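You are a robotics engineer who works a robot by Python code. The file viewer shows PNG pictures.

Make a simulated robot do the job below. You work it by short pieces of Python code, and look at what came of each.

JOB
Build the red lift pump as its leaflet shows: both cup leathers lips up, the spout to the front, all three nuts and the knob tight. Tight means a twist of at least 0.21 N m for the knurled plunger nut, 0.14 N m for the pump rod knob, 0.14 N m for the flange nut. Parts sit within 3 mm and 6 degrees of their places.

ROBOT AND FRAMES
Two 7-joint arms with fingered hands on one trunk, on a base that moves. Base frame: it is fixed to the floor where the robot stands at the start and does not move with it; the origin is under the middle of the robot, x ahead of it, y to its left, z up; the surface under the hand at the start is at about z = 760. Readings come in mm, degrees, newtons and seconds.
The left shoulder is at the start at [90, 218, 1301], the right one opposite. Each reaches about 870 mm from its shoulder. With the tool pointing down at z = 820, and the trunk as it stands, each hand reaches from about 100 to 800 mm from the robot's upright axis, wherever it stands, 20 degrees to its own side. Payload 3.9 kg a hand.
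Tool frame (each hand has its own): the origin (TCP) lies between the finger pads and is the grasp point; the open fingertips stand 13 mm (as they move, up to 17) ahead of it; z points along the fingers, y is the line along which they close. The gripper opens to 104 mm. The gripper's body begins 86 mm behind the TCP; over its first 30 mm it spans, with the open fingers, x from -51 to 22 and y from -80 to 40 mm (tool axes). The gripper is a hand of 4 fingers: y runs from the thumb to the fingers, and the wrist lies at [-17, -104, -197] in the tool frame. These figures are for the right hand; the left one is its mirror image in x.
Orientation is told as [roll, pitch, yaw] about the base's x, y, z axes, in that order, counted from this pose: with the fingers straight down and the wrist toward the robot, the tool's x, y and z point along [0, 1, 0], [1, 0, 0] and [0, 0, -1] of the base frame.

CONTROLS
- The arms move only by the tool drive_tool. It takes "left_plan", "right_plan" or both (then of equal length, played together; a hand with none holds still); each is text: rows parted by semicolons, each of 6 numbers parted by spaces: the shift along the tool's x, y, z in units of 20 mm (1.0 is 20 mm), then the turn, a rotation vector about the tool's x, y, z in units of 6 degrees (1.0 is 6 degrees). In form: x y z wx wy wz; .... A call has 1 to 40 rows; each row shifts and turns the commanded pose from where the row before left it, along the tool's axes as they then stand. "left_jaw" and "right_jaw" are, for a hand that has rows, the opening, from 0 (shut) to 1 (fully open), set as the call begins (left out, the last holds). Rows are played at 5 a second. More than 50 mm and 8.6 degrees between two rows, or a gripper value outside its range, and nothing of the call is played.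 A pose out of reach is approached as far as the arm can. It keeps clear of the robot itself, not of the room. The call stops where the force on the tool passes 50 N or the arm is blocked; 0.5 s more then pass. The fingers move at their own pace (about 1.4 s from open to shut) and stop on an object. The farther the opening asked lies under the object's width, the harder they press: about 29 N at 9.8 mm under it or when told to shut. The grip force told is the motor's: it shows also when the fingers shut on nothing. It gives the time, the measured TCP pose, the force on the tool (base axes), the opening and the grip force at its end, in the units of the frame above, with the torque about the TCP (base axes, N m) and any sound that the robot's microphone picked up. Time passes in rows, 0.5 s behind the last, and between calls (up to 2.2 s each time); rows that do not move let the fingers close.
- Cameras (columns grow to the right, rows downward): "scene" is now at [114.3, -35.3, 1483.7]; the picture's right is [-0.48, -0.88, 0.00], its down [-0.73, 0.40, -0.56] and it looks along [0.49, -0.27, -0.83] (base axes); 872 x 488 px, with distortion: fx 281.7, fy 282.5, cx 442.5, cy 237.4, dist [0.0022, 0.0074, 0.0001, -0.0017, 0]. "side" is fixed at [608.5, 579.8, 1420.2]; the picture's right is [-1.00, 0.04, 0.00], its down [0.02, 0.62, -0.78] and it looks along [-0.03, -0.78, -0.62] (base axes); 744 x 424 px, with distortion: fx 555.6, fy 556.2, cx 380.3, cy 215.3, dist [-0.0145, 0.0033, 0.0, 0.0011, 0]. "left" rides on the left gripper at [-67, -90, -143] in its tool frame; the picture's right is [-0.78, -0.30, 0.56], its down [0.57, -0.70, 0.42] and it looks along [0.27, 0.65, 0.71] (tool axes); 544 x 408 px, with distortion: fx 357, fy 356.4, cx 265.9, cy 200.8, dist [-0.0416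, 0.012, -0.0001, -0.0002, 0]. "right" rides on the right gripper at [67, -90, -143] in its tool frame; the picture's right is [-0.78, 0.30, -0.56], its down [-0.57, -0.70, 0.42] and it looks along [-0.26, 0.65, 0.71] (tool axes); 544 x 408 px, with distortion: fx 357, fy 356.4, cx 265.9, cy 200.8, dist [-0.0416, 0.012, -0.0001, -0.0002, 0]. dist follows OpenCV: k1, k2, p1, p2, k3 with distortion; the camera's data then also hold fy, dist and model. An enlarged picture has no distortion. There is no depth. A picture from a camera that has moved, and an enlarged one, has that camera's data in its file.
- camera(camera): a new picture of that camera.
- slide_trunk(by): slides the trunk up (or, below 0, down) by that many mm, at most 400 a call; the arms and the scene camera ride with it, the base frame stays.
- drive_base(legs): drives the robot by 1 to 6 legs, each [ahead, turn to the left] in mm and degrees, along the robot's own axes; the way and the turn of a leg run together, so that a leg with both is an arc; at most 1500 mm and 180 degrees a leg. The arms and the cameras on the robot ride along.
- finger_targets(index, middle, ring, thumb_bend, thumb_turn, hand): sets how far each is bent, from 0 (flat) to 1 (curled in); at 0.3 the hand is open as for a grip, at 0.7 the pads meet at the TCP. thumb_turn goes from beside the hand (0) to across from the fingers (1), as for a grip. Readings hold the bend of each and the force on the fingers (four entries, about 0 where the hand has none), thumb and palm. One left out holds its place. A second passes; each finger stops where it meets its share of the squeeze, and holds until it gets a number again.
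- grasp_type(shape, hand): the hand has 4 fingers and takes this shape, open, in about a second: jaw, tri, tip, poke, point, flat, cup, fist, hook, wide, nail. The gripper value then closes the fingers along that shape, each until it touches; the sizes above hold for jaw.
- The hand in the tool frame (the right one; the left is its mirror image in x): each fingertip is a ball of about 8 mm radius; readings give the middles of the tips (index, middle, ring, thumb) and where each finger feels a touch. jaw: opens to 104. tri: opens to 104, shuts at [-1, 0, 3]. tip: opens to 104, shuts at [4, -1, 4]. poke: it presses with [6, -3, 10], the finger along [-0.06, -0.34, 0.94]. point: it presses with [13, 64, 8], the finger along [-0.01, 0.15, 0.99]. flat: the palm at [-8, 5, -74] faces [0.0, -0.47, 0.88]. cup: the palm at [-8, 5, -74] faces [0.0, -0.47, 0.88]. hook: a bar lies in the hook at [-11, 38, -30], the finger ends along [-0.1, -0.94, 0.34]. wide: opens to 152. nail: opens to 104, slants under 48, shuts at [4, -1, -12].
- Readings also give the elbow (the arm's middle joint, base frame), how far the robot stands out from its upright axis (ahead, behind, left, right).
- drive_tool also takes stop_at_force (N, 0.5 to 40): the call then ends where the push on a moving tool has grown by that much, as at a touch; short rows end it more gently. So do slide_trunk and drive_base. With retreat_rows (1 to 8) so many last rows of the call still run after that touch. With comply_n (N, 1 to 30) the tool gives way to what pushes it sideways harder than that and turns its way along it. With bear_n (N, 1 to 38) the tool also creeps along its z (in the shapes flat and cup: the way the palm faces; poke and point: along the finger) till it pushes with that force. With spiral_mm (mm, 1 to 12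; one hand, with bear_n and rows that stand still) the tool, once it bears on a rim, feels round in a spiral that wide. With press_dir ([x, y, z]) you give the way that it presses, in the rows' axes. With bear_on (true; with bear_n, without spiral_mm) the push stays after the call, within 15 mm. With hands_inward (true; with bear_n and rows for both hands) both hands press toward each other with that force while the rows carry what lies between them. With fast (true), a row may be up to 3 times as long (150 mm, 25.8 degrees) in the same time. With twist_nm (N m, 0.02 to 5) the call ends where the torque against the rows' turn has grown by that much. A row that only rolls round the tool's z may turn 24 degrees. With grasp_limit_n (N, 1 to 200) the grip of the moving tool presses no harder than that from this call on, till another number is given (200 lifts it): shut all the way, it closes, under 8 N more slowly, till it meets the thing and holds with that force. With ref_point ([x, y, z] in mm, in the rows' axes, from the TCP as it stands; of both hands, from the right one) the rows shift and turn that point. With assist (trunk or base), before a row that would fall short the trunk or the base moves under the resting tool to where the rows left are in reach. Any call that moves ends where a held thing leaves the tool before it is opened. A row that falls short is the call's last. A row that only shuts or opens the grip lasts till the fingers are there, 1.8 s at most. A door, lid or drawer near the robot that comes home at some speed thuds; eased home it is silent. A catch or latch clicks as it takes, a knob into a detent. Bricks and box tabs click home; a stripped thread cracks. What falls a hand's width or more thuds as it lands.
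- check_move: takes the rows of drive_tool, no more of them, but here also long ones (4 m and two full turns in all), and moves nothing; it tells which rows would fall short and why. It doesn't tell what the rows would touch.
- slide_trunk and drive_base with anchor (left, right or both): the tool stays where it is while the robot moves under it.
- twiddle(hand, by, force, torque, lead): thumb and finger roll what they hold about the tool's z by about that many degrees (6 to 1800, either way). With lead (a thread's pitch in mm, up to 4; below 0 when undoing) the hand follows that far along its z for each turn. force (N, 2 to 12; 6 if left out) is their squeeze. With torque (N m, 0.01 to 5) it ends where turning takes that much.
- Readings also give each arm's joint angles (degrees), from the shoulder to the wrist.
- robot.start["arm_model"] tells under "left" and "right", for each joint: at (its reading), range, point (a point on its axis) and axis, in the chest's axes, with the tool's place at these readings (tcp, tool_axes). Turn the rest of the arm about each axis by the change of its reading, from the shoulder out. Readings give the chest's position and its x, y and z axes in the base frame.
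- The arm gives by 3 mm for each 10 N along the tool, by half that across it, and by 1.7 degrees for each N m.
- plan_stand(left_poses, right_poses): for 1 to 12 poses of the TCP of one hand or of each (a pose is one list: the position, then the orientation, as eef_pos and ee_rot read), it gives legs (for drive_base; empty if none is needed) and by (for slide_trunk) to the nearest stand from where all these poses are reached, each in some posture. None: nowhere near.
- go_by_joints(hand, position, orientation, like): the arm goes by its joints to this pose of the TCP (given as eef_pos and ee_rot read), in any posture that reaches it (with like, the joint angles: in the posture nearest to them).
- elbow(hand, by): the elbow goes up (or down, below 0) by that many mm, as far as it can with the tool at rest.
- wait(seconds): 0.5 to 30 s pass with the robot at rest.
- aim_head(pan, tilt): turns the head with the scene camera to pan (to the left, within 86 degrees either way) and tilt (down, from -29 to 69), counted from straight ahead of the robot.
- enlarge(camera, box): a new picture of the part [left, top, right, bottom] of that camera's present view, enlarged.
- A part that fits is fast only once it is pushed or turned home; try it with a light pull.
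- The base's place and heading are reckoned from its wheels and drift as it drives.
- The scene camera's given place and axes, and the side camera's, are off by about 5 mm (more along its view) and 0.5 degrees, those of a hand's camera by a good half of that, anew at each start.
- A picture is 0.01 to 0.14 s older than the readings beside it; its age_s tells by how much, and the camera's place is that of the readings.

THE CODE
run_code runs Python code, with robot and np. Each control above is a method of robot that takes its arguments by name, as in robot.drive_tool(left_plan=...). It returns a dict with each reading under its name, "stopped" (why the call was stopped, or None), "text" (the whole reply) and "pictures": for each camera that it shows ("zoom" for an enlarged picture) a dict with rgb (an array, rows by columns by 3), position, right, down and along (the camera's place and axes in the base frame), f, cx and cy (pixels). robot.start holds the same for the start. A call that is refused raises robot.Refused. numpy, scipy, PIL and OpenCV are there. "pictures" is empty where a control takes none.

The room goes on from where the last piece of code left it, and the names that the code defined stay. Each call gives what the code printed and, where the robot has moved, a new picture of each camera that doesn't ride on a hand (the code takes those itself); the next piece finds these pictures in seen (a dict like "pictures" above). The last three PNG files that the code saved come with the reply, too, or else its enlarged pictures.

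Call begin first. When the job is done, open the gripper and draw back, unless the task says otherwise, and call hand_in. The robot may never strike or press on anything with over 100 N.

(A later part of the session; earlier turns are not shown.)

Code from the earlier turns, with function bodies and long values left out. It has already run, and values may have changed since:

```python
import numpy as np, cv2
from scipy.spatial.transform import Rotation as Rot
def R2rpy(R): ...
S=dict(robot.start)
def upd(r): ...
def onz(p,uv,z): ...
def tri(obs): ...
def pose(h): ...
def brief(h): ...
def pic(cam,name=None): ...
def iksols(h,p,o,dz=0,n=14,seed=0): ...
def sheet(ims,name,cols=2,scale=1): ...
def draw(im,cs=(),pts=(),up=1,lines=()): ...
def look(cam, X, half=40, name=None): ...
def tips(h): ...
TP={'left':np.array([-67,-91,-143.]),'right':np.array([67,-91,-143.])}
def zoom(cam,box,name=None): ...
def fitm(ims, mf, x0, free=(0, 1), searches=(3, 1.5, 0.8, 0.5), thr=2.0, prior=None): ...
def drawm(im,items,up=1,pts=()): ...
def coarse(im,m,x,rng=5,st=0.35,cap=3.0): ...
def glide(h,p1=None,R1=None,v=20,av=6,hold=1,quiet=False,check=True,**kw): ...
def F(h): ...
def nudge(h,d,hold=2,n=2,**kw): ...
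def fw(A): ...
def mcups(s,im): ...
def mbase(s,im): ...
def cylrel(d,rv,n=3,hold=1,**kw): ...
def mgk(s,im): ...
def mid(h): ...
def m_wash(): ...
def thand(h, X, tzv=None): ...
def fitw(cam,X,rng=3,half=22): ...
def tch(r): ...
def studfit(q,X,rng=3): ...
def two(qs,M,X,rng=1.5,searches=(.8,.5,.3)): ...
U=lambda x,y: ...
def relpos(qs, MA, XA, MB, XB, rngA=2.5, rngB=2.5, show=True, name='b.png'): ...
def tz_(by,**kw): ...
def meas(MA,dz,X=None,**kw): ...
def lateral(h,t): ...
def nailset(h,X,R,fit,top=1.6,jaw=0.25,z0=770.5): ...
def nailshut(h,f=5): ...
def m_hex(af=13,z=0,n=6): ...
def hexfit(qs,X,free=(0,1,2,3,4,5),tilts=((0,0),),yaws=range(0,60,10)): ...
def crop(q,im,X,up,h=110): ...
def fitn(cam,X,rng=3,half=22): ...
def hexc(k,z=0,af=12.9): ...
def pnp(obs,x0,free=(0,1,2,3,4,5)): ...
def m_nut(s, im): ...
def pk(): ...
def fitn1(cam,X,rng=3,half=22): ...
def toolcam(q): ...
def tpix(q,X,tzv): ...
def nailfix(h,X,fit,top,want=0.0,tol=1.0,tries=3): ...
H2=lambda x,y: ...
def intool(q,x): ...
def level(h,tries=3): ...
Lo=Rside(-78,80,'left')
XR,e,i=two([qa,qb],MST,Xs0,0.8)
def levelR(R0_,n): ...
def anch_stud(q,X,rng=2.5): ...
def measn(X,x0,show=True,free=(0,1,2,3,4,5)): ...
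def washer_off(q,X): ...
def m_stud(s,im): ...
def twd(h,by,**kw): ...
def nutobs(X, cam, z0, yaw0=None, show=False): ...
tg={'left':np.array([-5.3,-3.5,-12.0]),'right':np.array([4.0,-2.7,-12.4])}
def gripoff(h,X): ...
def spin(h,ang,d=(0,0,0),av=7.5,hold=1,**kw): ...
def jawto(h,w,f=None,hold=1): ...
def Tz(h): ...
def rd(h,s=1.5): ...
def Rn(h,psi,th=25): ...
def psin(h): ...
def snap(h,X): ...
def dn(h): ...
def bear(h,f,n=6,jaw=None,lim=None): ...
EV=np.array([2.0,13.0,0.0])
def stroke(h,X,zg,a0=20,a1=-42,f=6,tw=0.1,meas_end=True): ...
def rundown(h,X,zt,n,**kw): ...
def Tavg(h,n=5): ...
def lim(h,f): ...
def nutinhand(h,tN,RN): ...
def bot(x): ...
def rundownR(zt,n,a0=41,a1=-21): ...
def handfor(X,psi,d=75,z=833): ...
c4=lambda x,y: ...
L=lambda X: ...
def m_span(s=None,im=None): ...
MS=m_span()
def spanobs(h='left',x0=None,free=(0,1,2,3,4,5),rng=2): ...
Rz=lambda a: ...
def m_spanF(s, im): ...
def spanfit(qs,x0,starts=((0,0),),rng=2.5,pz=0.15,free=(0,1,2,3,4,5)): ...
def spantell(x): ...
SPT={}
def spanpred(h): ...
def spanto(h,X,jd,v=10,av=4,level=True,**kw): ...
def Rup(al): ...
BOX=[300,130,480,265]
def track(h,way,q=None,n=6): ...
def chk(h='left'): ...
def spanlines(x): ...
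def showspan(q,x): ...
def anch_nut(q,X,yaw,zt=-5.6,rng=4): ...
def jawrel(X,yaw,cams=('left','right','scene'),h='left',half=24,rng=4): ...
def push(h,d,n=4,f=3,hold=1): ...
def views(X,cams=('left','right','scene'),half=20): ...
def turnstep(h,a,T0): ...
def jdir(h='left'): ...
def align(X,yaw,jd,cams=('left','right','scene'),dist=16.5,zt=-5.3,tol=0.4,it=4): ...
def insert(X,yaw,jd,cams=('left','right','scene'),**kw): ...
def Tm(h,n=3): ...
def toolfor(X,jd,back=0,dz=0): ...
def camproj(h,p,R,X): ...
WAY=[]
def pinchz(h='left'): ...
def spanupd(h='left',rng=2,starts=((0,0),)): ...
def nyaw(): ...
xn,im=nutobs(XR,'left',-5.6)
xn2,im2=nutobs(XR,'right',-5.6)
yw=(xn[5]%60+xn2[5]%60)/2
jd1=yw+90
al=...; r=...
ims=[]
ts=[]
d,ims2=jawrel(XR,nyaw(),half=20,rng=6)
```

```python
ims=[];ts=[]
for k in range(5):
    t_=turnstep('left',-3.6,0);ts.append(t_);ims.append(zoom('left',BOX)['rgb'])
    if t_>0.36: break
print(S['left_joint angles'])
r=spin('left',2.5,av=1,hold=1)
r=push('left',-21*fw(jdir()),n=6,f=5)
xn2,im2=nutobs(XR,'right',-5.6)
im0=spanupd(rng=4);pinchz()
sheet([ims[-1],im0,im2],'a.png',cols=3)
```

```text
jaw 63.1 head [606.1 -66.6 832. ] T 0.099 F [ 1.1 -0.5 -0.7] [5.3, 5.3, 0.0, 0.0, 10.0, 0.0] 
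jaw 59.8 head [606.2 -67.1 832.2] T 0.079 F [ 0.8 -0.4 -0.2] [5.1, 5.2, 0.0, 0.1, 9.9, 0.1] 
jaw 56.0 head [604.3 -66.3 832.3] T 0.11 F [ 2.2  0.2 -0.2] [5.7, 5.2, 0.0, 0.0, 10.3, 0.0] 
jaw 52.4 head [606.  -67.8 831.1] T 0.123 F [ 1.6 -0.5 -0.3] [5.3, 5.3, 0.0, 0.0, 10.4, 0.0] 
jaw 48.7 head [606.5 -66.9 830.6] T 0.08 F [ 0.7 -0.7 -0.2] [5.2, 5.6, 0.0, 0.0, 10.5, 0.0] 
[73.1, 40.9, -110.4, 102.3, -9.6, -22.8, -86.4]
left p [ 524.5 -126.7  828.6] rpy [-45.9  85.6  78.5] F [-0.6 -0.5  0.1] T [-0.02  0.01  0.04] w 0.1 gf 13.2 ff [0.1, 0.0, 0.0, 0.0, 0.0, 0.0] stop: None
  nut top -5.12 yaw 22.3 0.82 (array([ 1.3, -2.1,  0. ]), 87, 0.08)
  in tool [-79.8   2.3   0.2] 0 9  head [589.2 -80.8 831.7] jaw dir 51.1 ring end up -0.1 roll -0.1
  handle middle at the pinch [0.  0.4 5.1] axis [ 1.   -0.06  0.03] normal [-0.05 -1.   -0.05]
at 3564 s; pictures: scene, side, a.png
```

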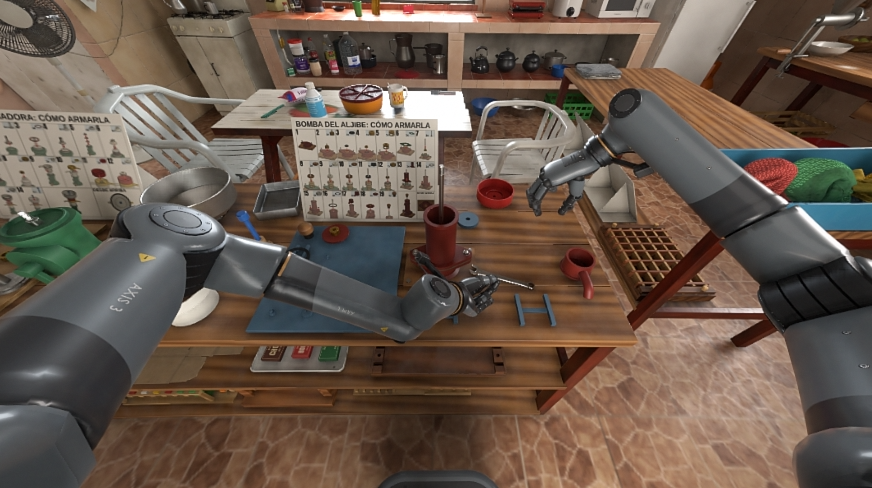

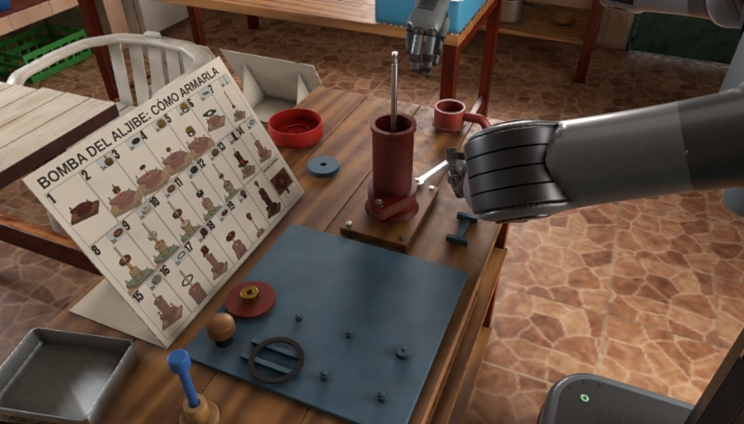

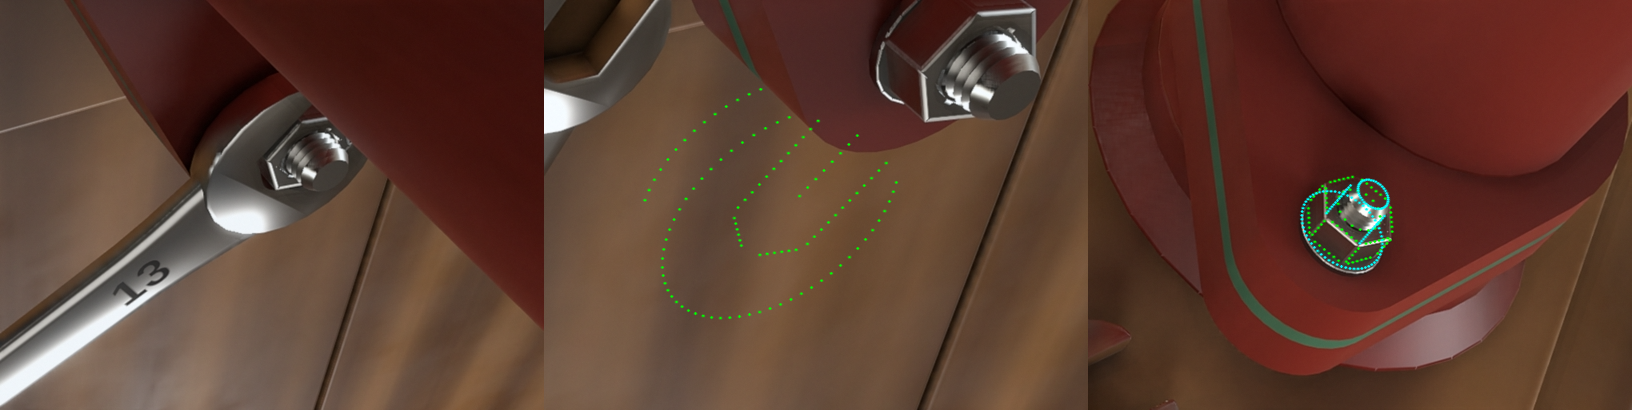

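```python
print(S['text'][-400:])
qa=pic('left');qb=look('right',[545,-140,800],70);qc=look('scene',[545,-140,800],50);qd=look('side',[545,-120,800],40)
print(tips('left').round(0))
sheet([qa['rgb'],qb['rgb'],qc['rgb'],qd['rgb']],'a.png')
```

```text
.5, -499.0, 1108.0]
left joints allow a turn about the tool's z of: [170.0, -310.0]
trunk travel left (down, up): [-618.0, 322.0]
robot x, y, heading: [0.1, 2.2, -24.0]
stands out: [680.0, 242.0, 388.0, 496.0]
chest position: [-0.1, -1.1, 1165.4]
chest axes: [[0.9145, -0.4046, -0.0002], [0.4046, 0.9145, 0.0], [0.0002, -0.0001, 1.0]]
head pan, tilt: [-0.1, 46.1]
stops so far: 4, the hardest at 91 N
[[ 532. -124.  822.]
 [ 516. -133.  824.]
 [ 463.  -92.  835.]
 [ 525. -127.  829.]]
at 3564 s; pictures: a.png
```

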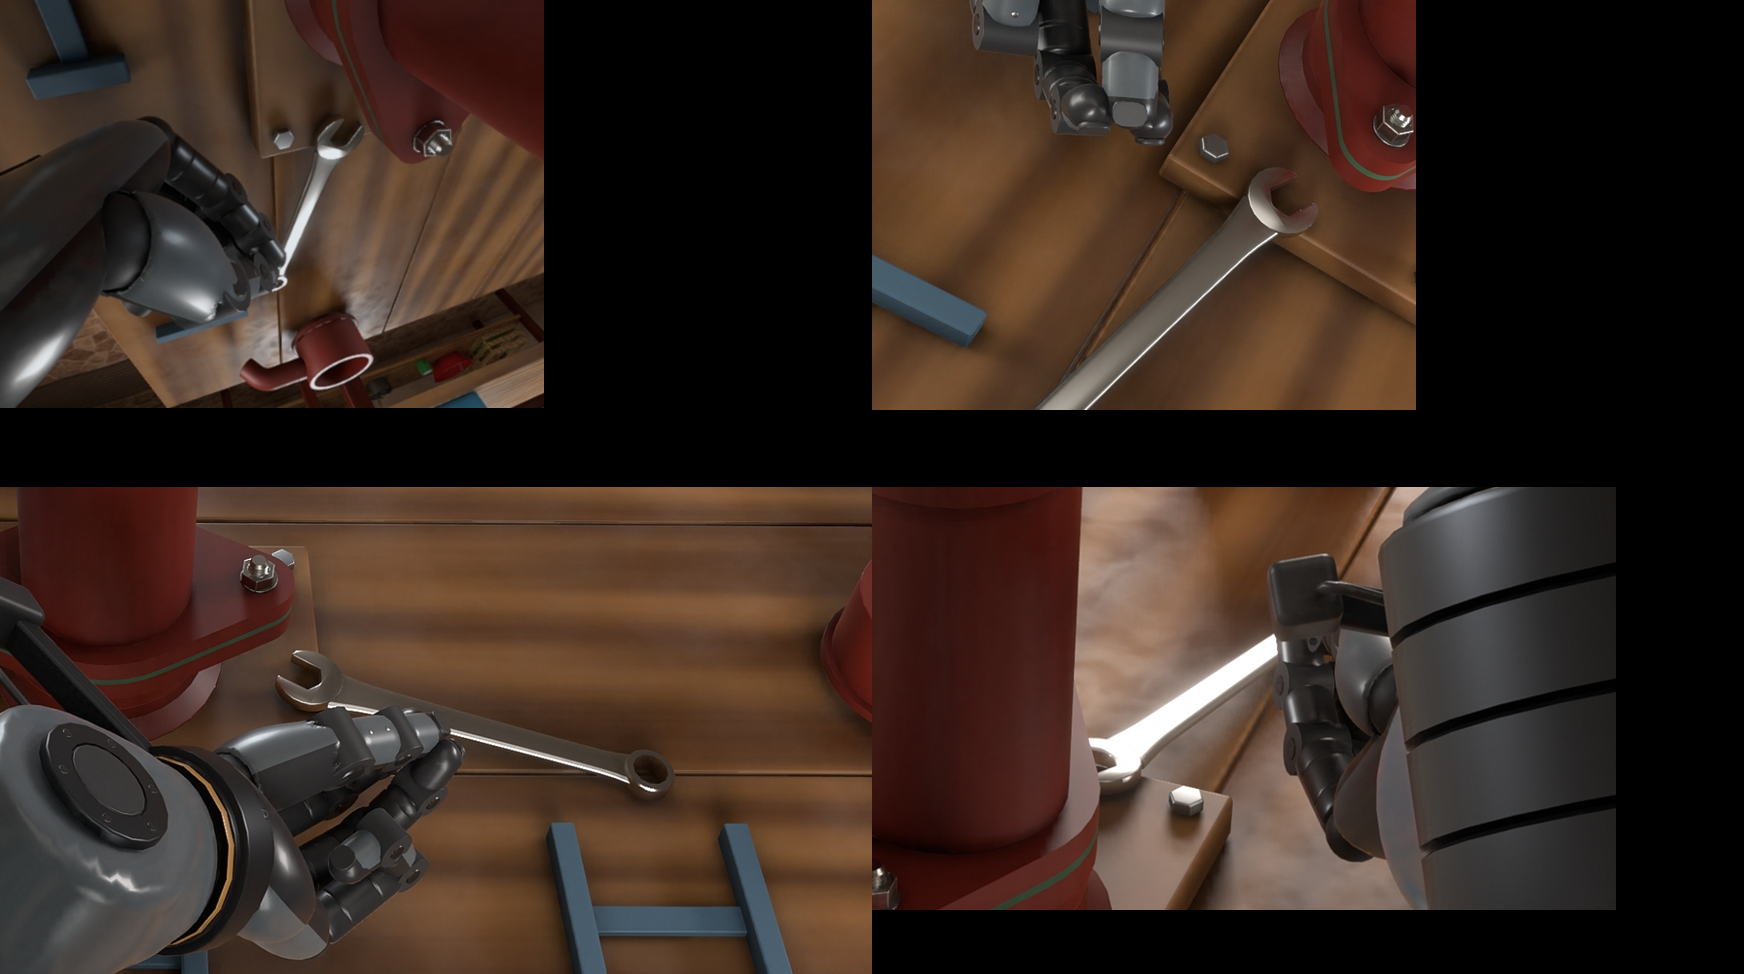

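```python
print(EV,tg)
glide('left',[480,-100,900],None,v=14)
qb=look('right',[560,-120,780],45);qb2=look('right',[535,-220,765],30);qc=look('scene',[550,-160,775],50)
sheet([qb['rgb'],qb2['rgb'],qc['rgb']],'a.png')
```

```text
[ 2. 13.  0.] {'left': array([-82.21,   2.27,   2.43]), 'right': array([ 5.3, -3.3, -4.8])}
left p [477.5 -99.9 900.8] rpy [-45.5  85.5  78.9] F [-0.6 -0.3 -0.5] T [-0.01 -0.03 -0.01] w 0.1 gf 13.0 ff [0.0, 0.0, 0.0, 0.0, 0.1, 0.0] stop: None
at 3567 s; pictures: scene, side, a.png
```

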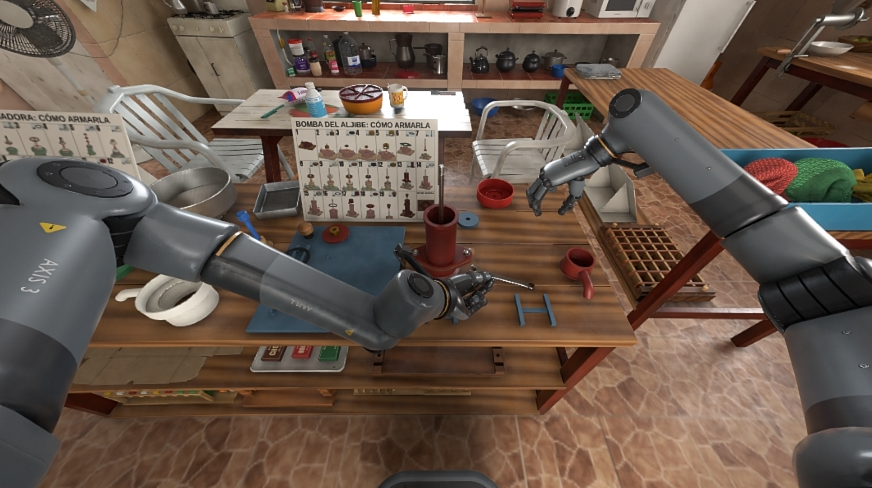

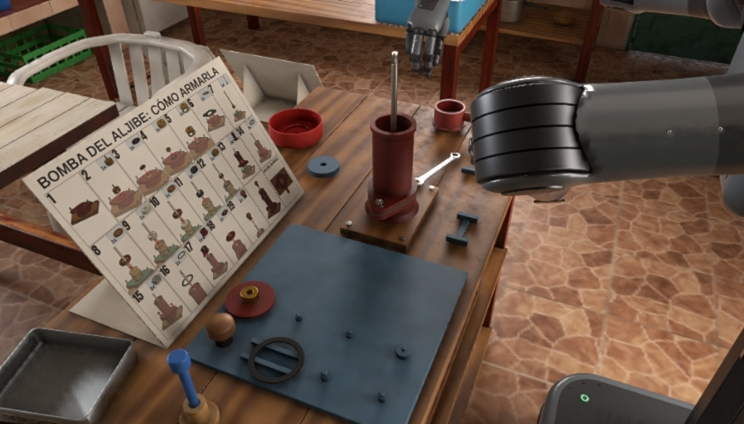

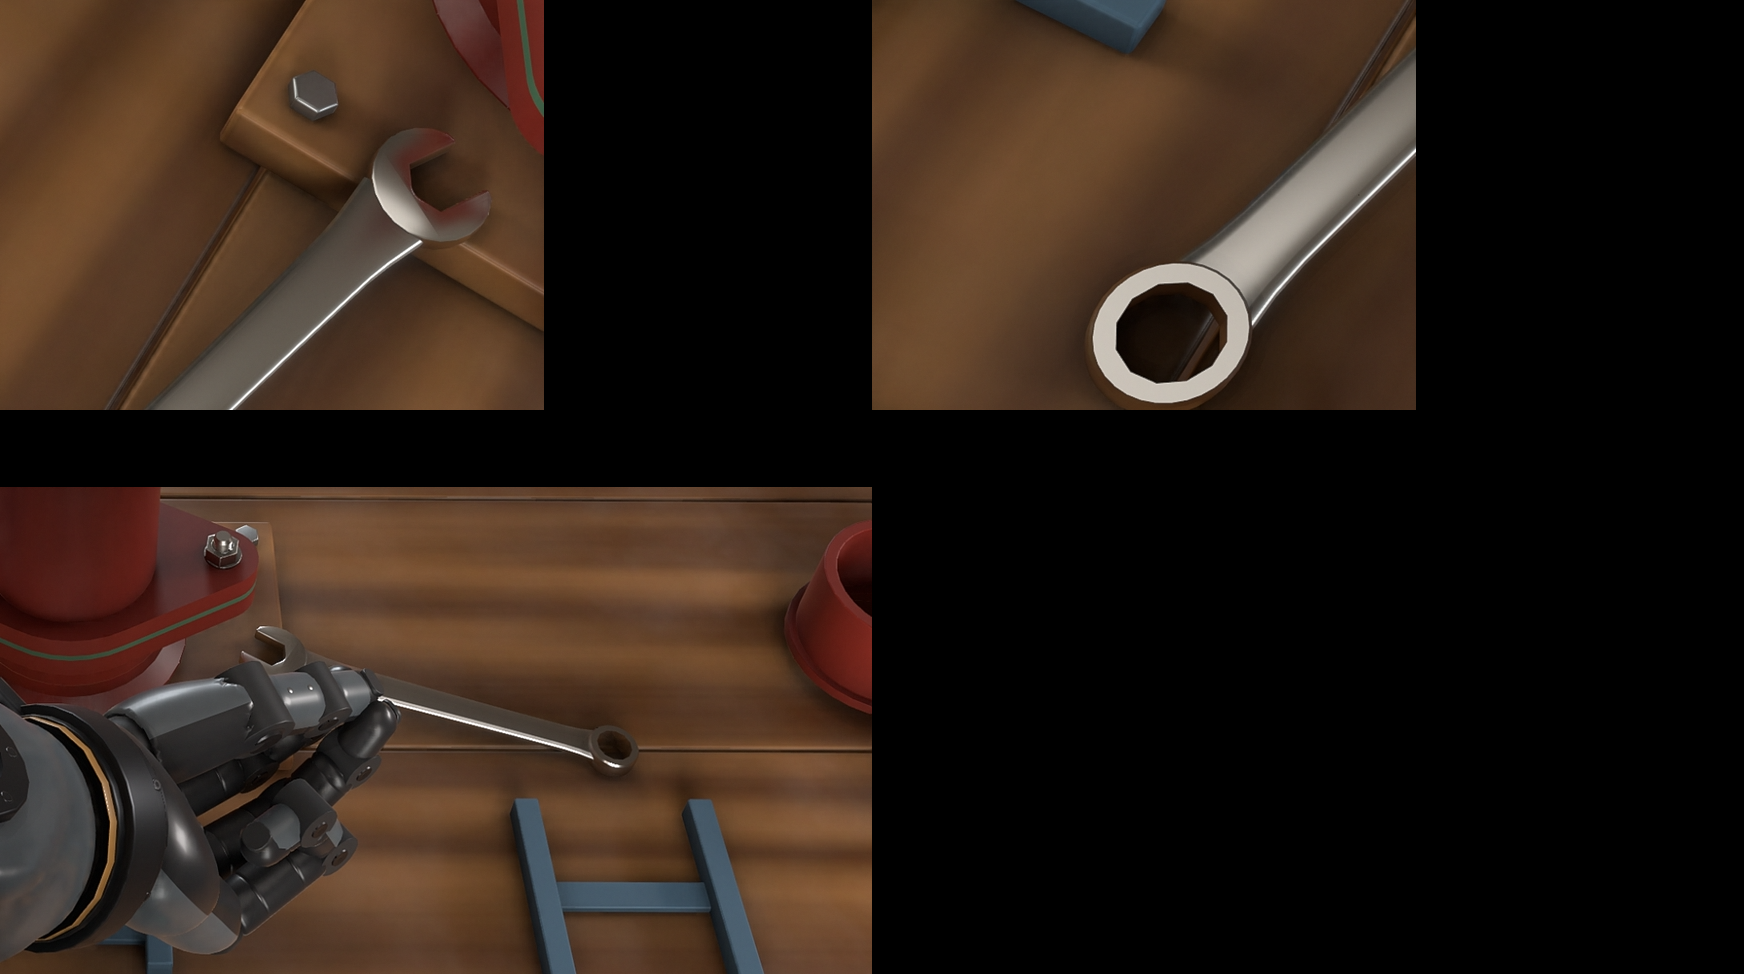

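```python
Rflip=Rot.from_rotvec(np.pi*fw(165)).as_matrix()
x0=np.r_[575,-88,783,np.degrees(Rot.from_matrix(Rz(75+15)@Rflip).as_rotvec())]
A3=np.array
obs=[(qb,A3([10,6.8,-5.3]),(489,193)),(qb,A3([10,-6.8,-5.3]),(454,139)),(qb,A3([-3.8,6.75,-5.3]),(441,211)),(qb,A3([-3.8,-6.75,-5.3]),(410,165)),
     (qb2,A3([-145.8,39.1,-7]),(299,333)),(qc,A3([-145.8,39.1,-7]),(613,258)),(qc,A3([10,6.8,-5.3]),(257,142)),(qc,A3([10,-6.8,-5.3]),(242,169))]
xe,e=pnp(obs,x0);print(e);spantell(xe)
Rm=Rot.from_rotvec(np.radians(xe[3:6])).as_matrix();hx=Rm@fw(165);Hm=xe[:3]+Rm@[0,0,-2.65]
print('head',Hm.round(1),'ring',(Hm+151*hx).round(1),'axis',hx.round(3),np.degrees(np.arctan2(-hx[1],-hx[0])).round(1))
for d_ in (35,45,55,65,75): print(d_,(Hm+d_*hx).round(1))
print('block corner',onz(qb,(232,112),782).round(1),onz(qb,(540,290),782).round(1))
ex=-hx;ey0=np.cross(ex,[0,0,1]);ey0/=np.linalg.norm(ey0);ez0=np.cross(ex,ey0)
def Rscoop(de):
    c,s=np.cos(np.radians(de)),np.sin(np.radians(de));return np.c_[ex,c*ey0+s*ez0,-s*ey0+c*ez0]
for de in (40,50):
    R1=Rscoop(de);p1=Hm+58*hx;print(de,R2rpy(R1).round(1),'wrist',(p1+R1@[-17,-104,-197]).round(0),'cam',(p1+R1@TP['right']).round(0),[(q.round(0).tolist(),round(m),pts[3].round(0).tolist()) for q,m,pts in iksols('right',p1,R1,dz=70,n=10)[:2]])
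sheet([drawm(qb,[(MS-[0,0,5.3,0,0,0],xe)]),draw(qc,[],lines=[(Hm,Hm+151*hx)])],'a.png')
```

```text
1.9938822437045687
  head [590.7 -91.1 774.9] jaw dir 59.1 ring end up -6.1 roll 0.2
head [590.6 -91.4 777.5] ring [ 549.8 -235.9  761.5] axis [-0.27 -0.96 -0.11] 74.2
35 [ 581.1 -124.9  773.8]
45 [ 578.4 -134.4  772.7]
55 [ 575.7 -144.   771.7]
65 [ 573.  -153.6  770.6]
75 [ 570.3 -163.1  769.6]
block corner [ 543.1 -105.7  782. ] [ 623.7 -104.9  782. ]
40 [  7.9  39.7 -10.7] wrist [ 609. -198.  986.] cam [ 610. -106.  946.] [([51.0, 38.0, -67.0, 71.0, 73.0, -69.0, 55.0], 46, [311.0, -345.0, 1106.0]), ([36.0, 21.0, -32.0, 66.0, 43.0, -86.0, 44.0], 29, [273.0, -290.0, 1030.0])]
50 [ 9.4 49.6 -8.6] wrist [ 645. -207.  975.] cam [ 637. -113.  939.] [([53.0, 29.0, -61.0, 52.0, 79.0, -78.0, 43.0], 37, [328.0, -298.0, 1100.0]), ([45.0, 3.0, -3.0, 42.0, 20.0, -93.0, 26.0], 22, [303.0, -207.0, 1050.0])]
at 3567 s; pictures: a.png
```

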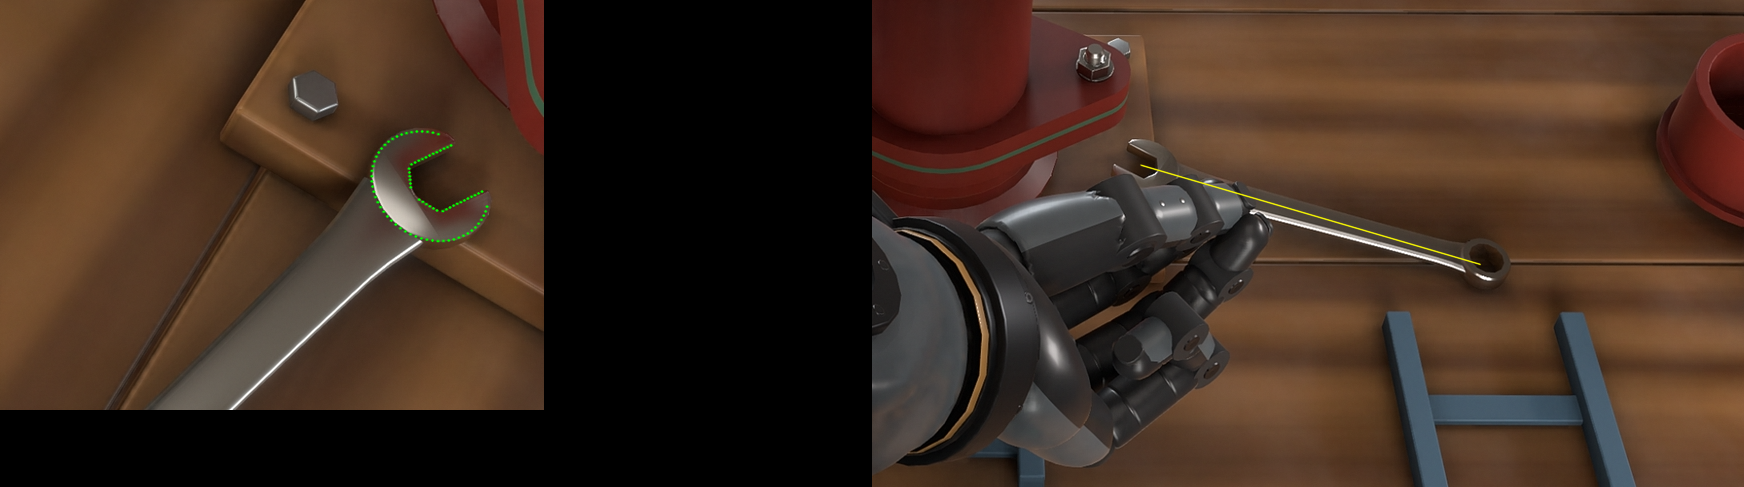

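```python
jawto('left',0.3,5,hold=2)
for k in (8,6,4,2):
    P_,R_=WAY[k];glide('left',P_+[0,0,-10],R_,v=22,av=8,quiet=True)
glide('left',[475,150,915],[0,0,0],v=22,av=8,quiet=True)
glide('left',[490,170,915],Lo,v=22,av=8,quiet=True)
r=upd(robot.slide_trunk(by=60,anchor='both'));print(S['left_joint angles'],S['right_joint angles'],S['chest position'])
print('proj',camproj('left',np.array([470,20,860.]),Lo,[515,-232,777]),camproj('left',np.array([470,20,860.]),Lo,[570,-163,772]))
glide('left',[470,20,870],Lo,v=22);print(S['left_joint angles'])
qa=look('left',[570,-163,772],50);qb=look('left',[490,-232,775],45);qc=look('scene',[520,-200,775],50);qd=look('right',[560,-170,772],90)
sheet([qa['rgb'],qb['rgb'],qc['rgb'],qd['rgb']],'a.png')
```

```text
[-1.4, 71.6, -43.3, 119.0, 64.4, 18.0, 69.4] [48.8, 54.1, -35.1, 77.0, 100.6, -81.4, -62.4] [-0.5, 0.5, 1224.4]
proj (array([381.85, 366.02]), array([354.13, 127.45, 950.81])) (array([322.6 , 305.37]), array([354.13, 127.45, 950.81]))
left p [468.8  20.2 870.1] rpy [-80.    0.2  12. ] F [ 1.  -0.3  0.9] T [ 0.02 -0.01 -0.03] w 30.7 gf 0.0 ff [0.1, 0.0, 0.0, 0.0, 0.1, 0.0] stop: None
[-14.5, 27.1, -32.7, 116.0, 53.9, -8.9, 44.0]
at 3587 s; pictures: scene, side, a.png
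```

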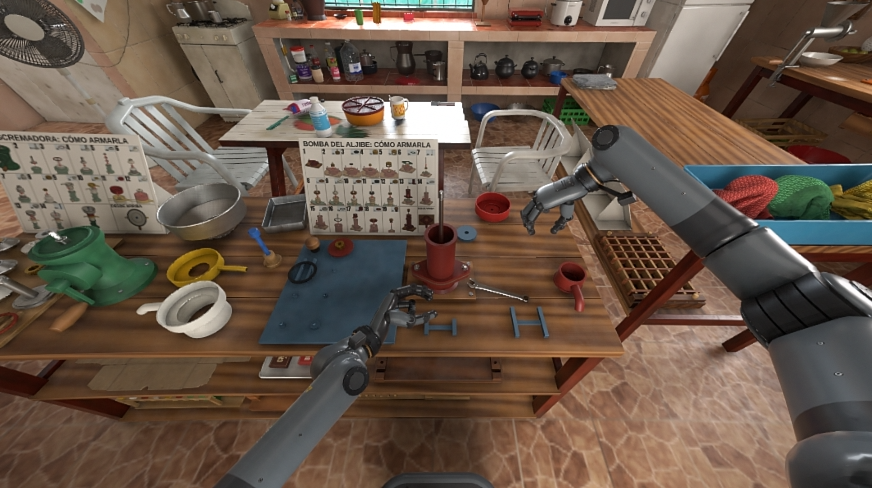

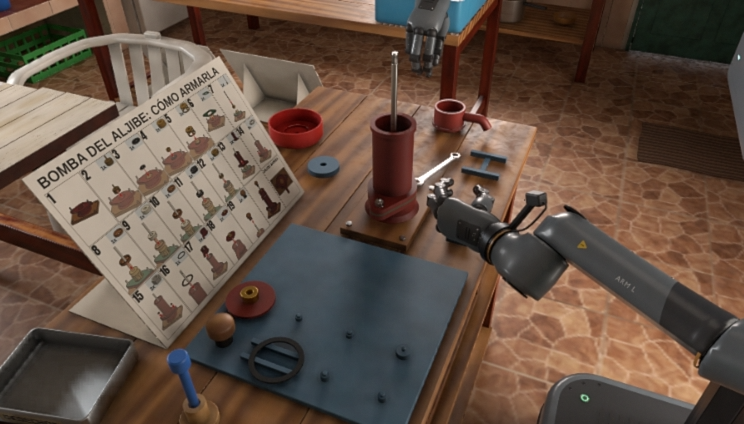

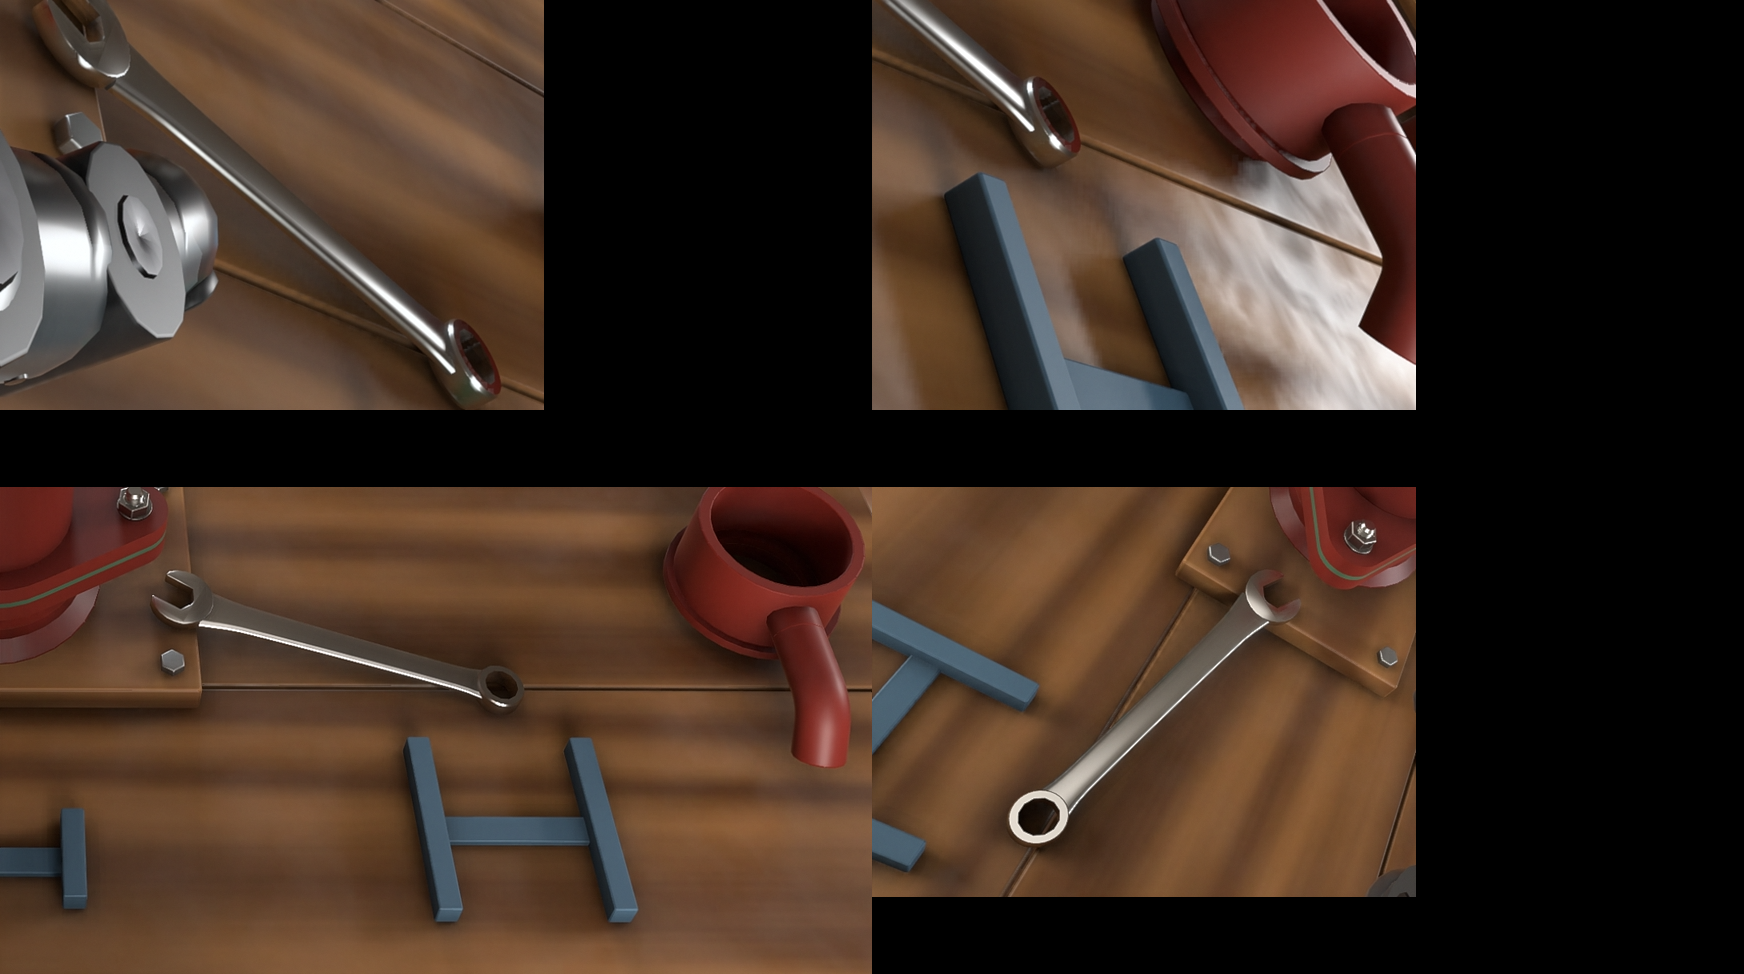

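```python
print('A far +v',tri([(qc,(408,251)),(qb,(110,173)),(qd,(166,199))]))
print('A far -v',tri([(qc,(429,251)),(qb,(135,183)),(qd,(156,215))]))
print('B far +v',tri([(qc,(568,252)),(qb,(287,238))]))
print('near',onz(qc,(440,422),772).round(1),onz(qc,(637,422),772).round(1),'bar',onz(qc,(520,330),765).round(1),onz(qc,(520,354),765).round(1))
print('ring top',tri([(qc,(502,198)),(qd,(167,330)),(qb,(179,109))]))
print('tip+',tri([(qc,(168,85)),(qd,(429,112))]),'tip-',tri([(qc,(152,111)),(qd,(410,88))]))
print('block',tri([(qc,(200,202)),(qd,(310,74))]))
obs=[(qd,A3([10,6.8,-5.3]),(429,112)),(qd,A3([10,-6.8,-5.3]),(410,88)),(qd,A3([-145.8,39.1,-7]),(167,330)),(qb,A3([-145.8,39.1,-7]),(179,109)),
     (qc,A3([-145.8,39.1,-7]),(502,198)),(qc,A3([10,6.8,-5.3]),(168,85)),(qc,A3([10,-6.8,-5.3]),(152,111))]
xe,e=pnp(obs,xe);print(e);spantell(xe)
Rm=Rot.from_rotvec(np.radians(xe[3:6])).as_matrix();hx=Rm@fw(165);Hm=xe[:3]+Rm@[0,0,-2.65]
print('head',Hm.round(1),'ring',(Hm+151*hx).round(1),'axis',hx.round(3),np.degrees(np.arctan2(-hx[1],-hx[0])).round(1),(Hm+72*hx).round(1))
sheet([draw(q,[],lines=[(Hm,Hm+151*hx)]) for q in (qa,qd)],'a.png')
```

```text
A far +v (array([ 520.91, -189.94,  772.2 ]), [2.51, 1.92, 1.31])
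A far -v (array([ 520.84, -198.75,  772.62]), [2.46, 1.74, 1.68])
B far +v (array([ 517.5 , -257.47,  776.22]), [1.57, 1.57])
near [ 440. -188.  772.] [ 440.  -268.9  772. ] bar [ 484.5 -232.1  765. ] [ 473.4 -229.7  765. ]
ring top (array([ 549.49, -237.28,  770.21]), [2.42, 0.69, 2.2])
tip+ (array([602.34, -87.01, 780.98]), [1.12, 1.12]) tip- (array([588.2 , -78.7 , 779.77]), [0.92, 0.92])
block (array([542.89, -98.29, 772.82]), [0.11, 0.11])
2.4139689797258757
  head [590.9 -91.7 774.3] jaw dir 59.8 ring end up -3.8 roll -9.3
head [590.5 -91.8 776.9] ring [ 550.8 -237.1  766.8] axis [-0.26 -0.96 -0.07] 74.7 [ 571.5 -161.1  772.1]
at 3587 s; pictures: a.png
```

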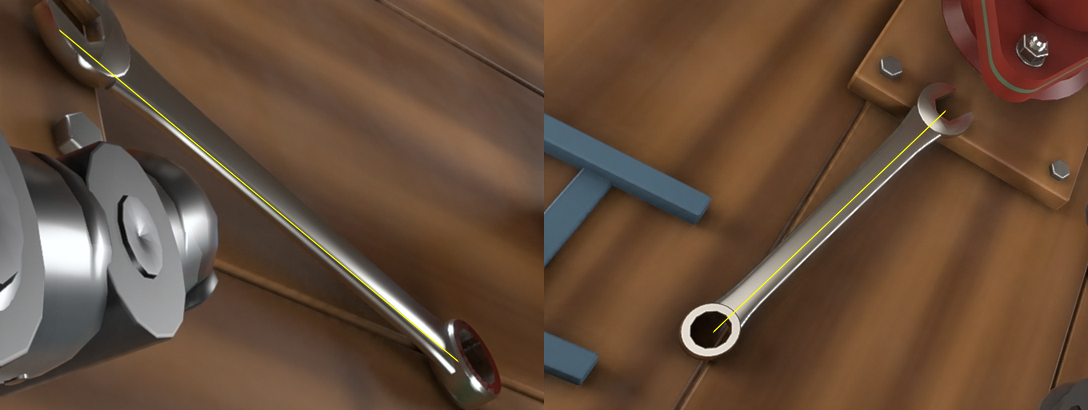

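```python
hx=-A3([np.cos(np.radians(74.7))*np.cos(np.radians(4.3)),np.sin(np.radians(74.7))*np.cos(np.radians(4.3)),np.sin(np.radians(4.3))])
ex=-hx;ey0=np.cross(ex,[0,0,1]);ey0/=np.linalg.norm(ey0);ez0=np.cross(ex,ey0)
G=A3([571.2,-161.1,771.7]);Rg=Rscoop(-3.8)
glide('left',[465,50,875],Lo,v=22,quiet=True)
glide('right',[570,-240,920],[0,0,35],v=22,av=7,quiet=True)
glide('right',G+[0,0,60],Rg,v=20,av=7);print(S['right_joint angles'])
jawto('right',0.12,5,hold=3);print(S['right_fingertips'])
MSb=MS-[0,0,5.3,0,0,0]
def headfit(q,x0,M=MSb,rng=4):
    return fitm([q],M,coarse(q,M,x0,rng,st=0.3),free=(0,1),searches=(1,.6,.4))
xe2=np.r_[xe[:3],np.degrees(Rot.from_matrix(np.c_[ex,-ey0,-ez0]@np.diag([1,-1,-1])@Rz(15)).as_rotvec())]
xe2[3:]=np.degrees(Rot.from_matrix(np.c_[ex,ey0,ez0]@Rz(15)).as_rotvec())
qq=look('right',Hm,22);x,n,m=headfit(qq,xe2);print(x.round(1),n,m)
q2=look('right',G,50)
sheet([drawm(qq,[(MSb,x)]),draw(q2,[],[G],lines=[(G-60*hx,G+70*hx)])],'a.png')
```

```text
right p [ 569.7 -160.2  830.6] rpy [  4.3  -3.7 -15.3] F [0.9 0.7 0. ] T [ 0.01 -0.01  0.01] w 35.6 gf 0.2 ff [0.1, 0.0, 0.1, 0.0, 0.0, 0.0] stop: None
[16.7, 37.4, -44.0, 106.9, 1.5, -71.5, 72.3]
[[7.6, 14.2, 3.6], [-11.0, 13.9, 3.5], [-29.9, -8.1, -54.0], [0.4, -13.3, 3.8]]
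[ 590.6  -91.4  774.3 -153.4  -88.1   -4.7] 65 0.09
at 3595 s; pictures: scene, side, a.png
```

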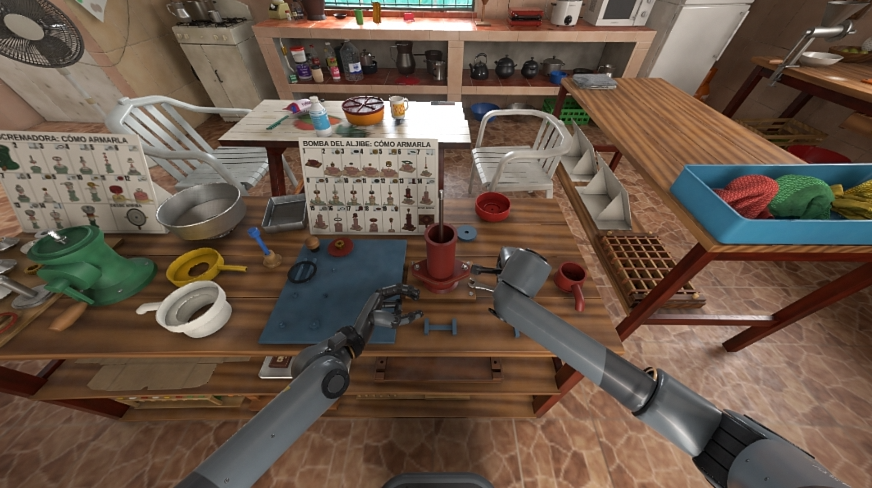

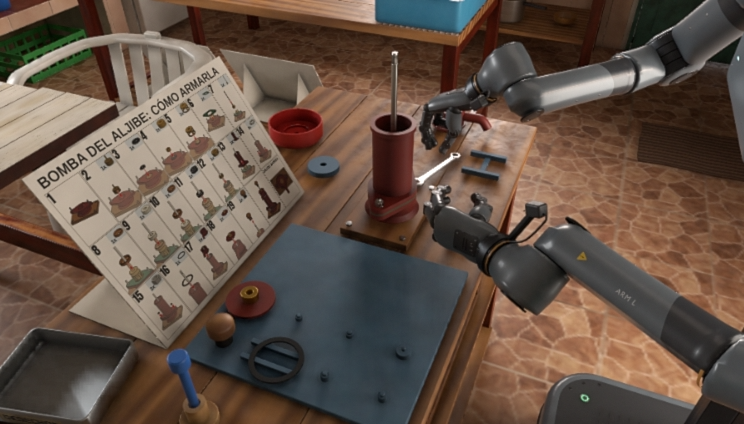

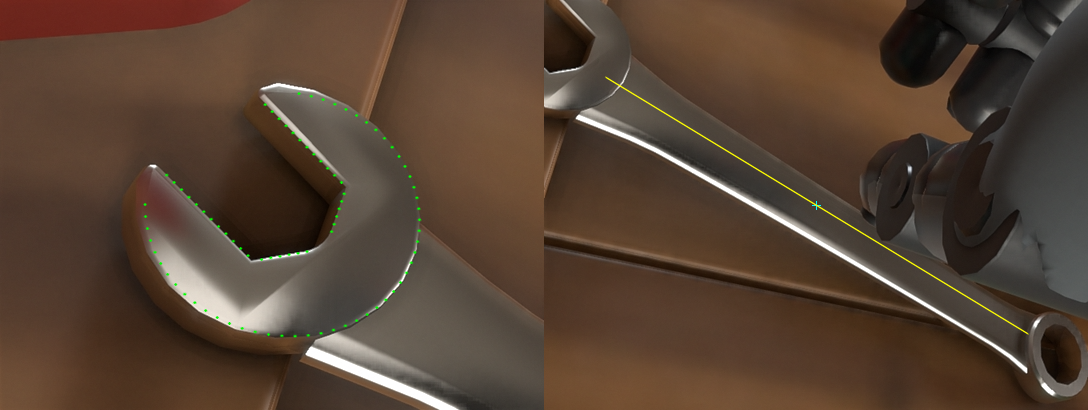

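```python
G=G-2*ey0
glide('right',G-14*ey0+[0,0,22],Rg,v=8)
r=upd(robot.slide_trunk(by=-14,stop_at_force=1.5));print(r['stopped']);brief('right');print(tips('right').round(1),tch(r))
upd(robot.wait(seconds=1));print(F('right'),S['right_finger forces'],tch(S));ZT=pose('right')[0][2];ZC=S['chest position'][2]
sheet([look('right',G,30)['rgb'],look('left',G,25)['rgb'],look('side',G,25)['rgb']],'a.png')
```

```text
right p [ 557.4 -159.3  793.5] rpy [  4.3  -3.7 -15.7] F [ 0.5  0.4 -0.5] T [0.03 0.01 0.01] w 11.0 gf 0.1 ff [0.1, 0.0, 0.1, 0.0, 0.0, 0.0] stop: None
the force on the tool changed by as much as was asked; the commanded pose is now the measured one
right p [ 557.7 -157.5  787.8] rpy [  4.3  -3.8 -15.7] F [ 0.9 -0.   1.3] T [-0.03 -0.03 -0.01] w 11.5 gf 0.1 ff [0.7, 0.0, 0.0, 0.1, 0.0, 0.0] stop: the force on the tool changed by as much as was asked; the commanded pose is now the measured one
[[ 573.6 -153.8  785.7]
 [ 568.4 -171.6  784.4]
 [ 537.4 -187.   838.8]
 [ 543.4 -153.1  783.5]] ['right_touch: [[12.4, 14.8, 12.5], -, -, -]']
[-0.02 -0.42  0.28] [0.5, 0.0, 0.1, 0.0, 0.1, 0.1] ['right_touch: [[11.5, 15.3, 13.2], -, -, -]']
at 3599 s; pictures: scene, side, a.png
```

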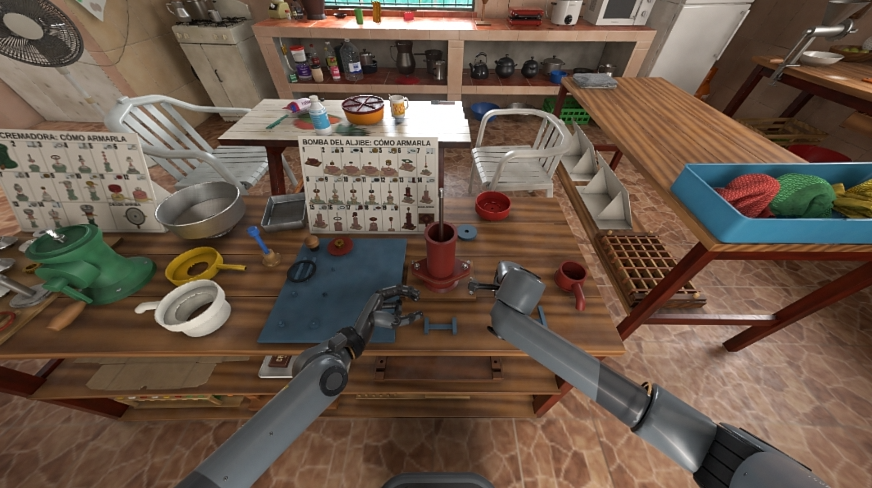

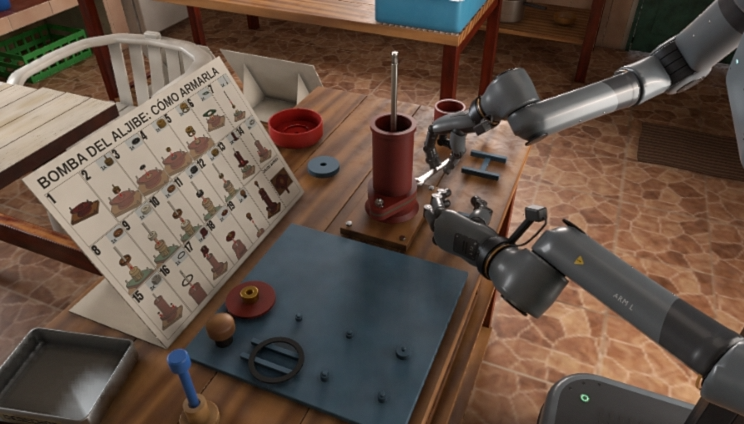

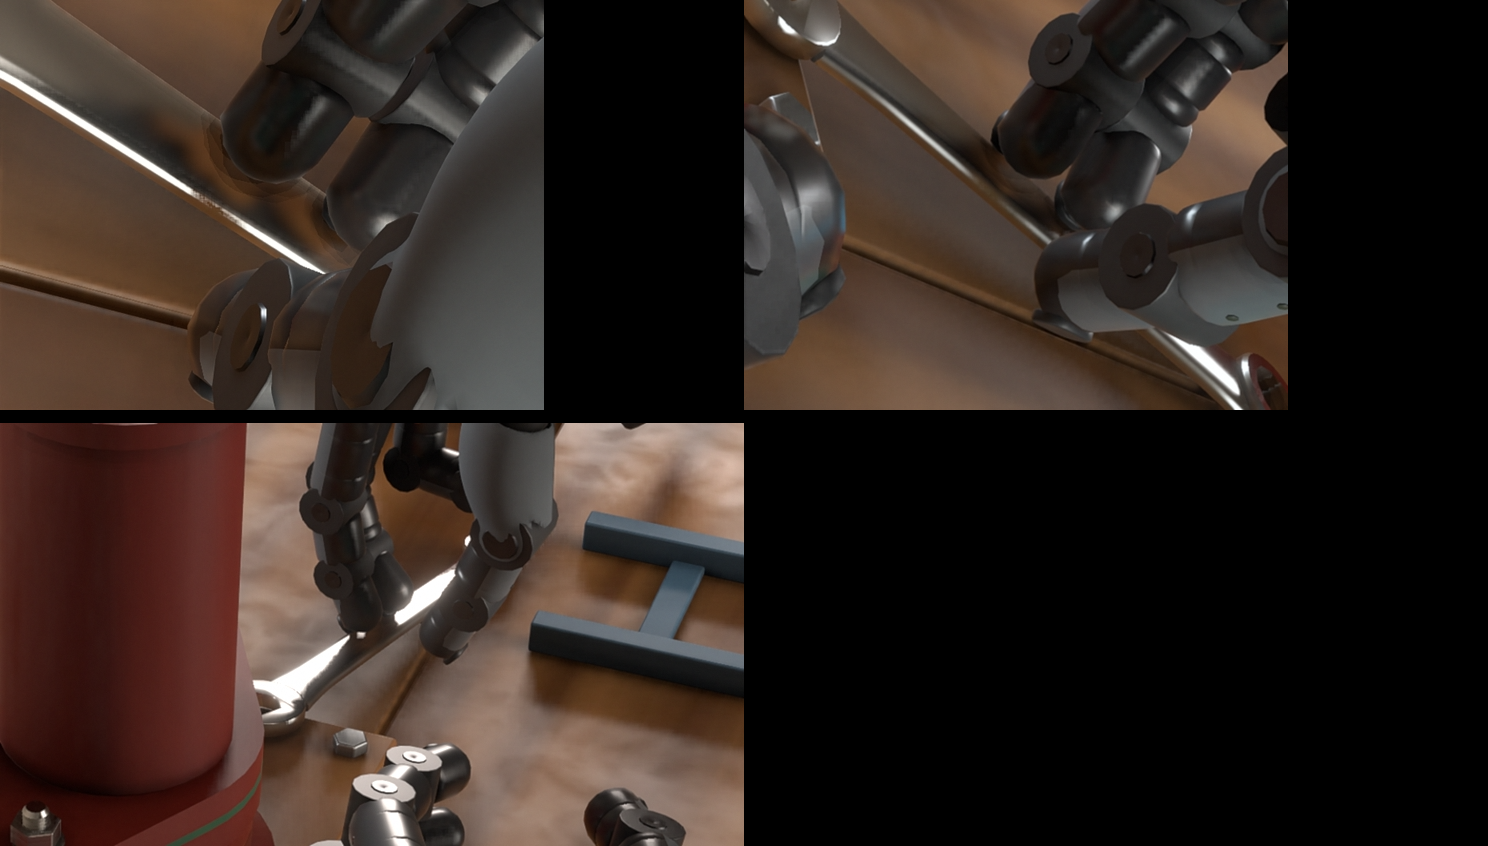

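```python
tz_(4);jawto('right',0.27,5,hold=2)
p,R=pose('right');glide('right',np.r_[G[:2]+0.8*ey0[:2],ZT+4],Rg,v=6)
z=pose('right')[0][2]
r=upd(robot.slide_trunk(by=ZT-11.0-z,stop_at_force=2));print(r['stopped']);brief('right')
r=jawto('right',0.0,5,hold=1);upd(robot.wait(seconds=0.5));brief('right');print(S['right_fingertips'],tch(S))
upd(robot.wait(seconds=0.5));print(S['right_fingertips'],tch(S))
BOXR=[544-480,130,544-300,265]
sheet([look('right',G,30)['rgb'],look('left',G,25)['rgb'],look('side',G,25)['rgb'],zoom('right',BOXR)['rgb']],'a.png')
```

```text
right p [ 568.  -160.6  791.3] rpy [  4.3  -3.7 -15.7] F [-1.2  0.5  0.3] T [0.   0.02 0.03] w 25.7 gf 0.1 ff [0.0, 0.0, 0.1, 0.0, 0.0, 0.1] stop: None
None
right p [ 567.4 -159.4  777.7] rpy [  4.3  -3.7 -15.7] F [-0.1 -0.   0. ] T [-0.02  0.01 -0.04] w 25.7 gf 0.0 ff [0.1, 0.0, 0.0, 0.0, 0.0, 0.0] stop: None
right p [ 567.3 -159.4  777.3] rpy [  4.3  -3.7 -15.7] F [-0.3 -0.5  0.3] T [-0.02 -0.02  0.  ] w 7.5 gf 5.6 ff [3.9, 1.9, 0.1, 0.0, 6.1, 0.0] stop: None
[[7.9, 10.5, 3.6], [-11.1, 11.9, 4.2], [-29.8, -6.9, -62.4], [-0.2, -15.0, 3.4]] ['right_touch: [[7.2, 4.7, 3.8], [-11.3, 5.9, 3.9], -, [0.2, -7.4, 3.6]]']
[[7.9, 10.5, 3.6], [-11.1, 11.9, 4.2], [-30.0, -5.9, -61.5], [-0.2, -15.0, 3.4]] ['right_touch: [[7.2, 5.0, 3.9], [-10.1, 5.9, 3.4], -, [-0.1, -8.5, 3.4]]']
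at 3606 s; pictures: scene, side, a.png
```

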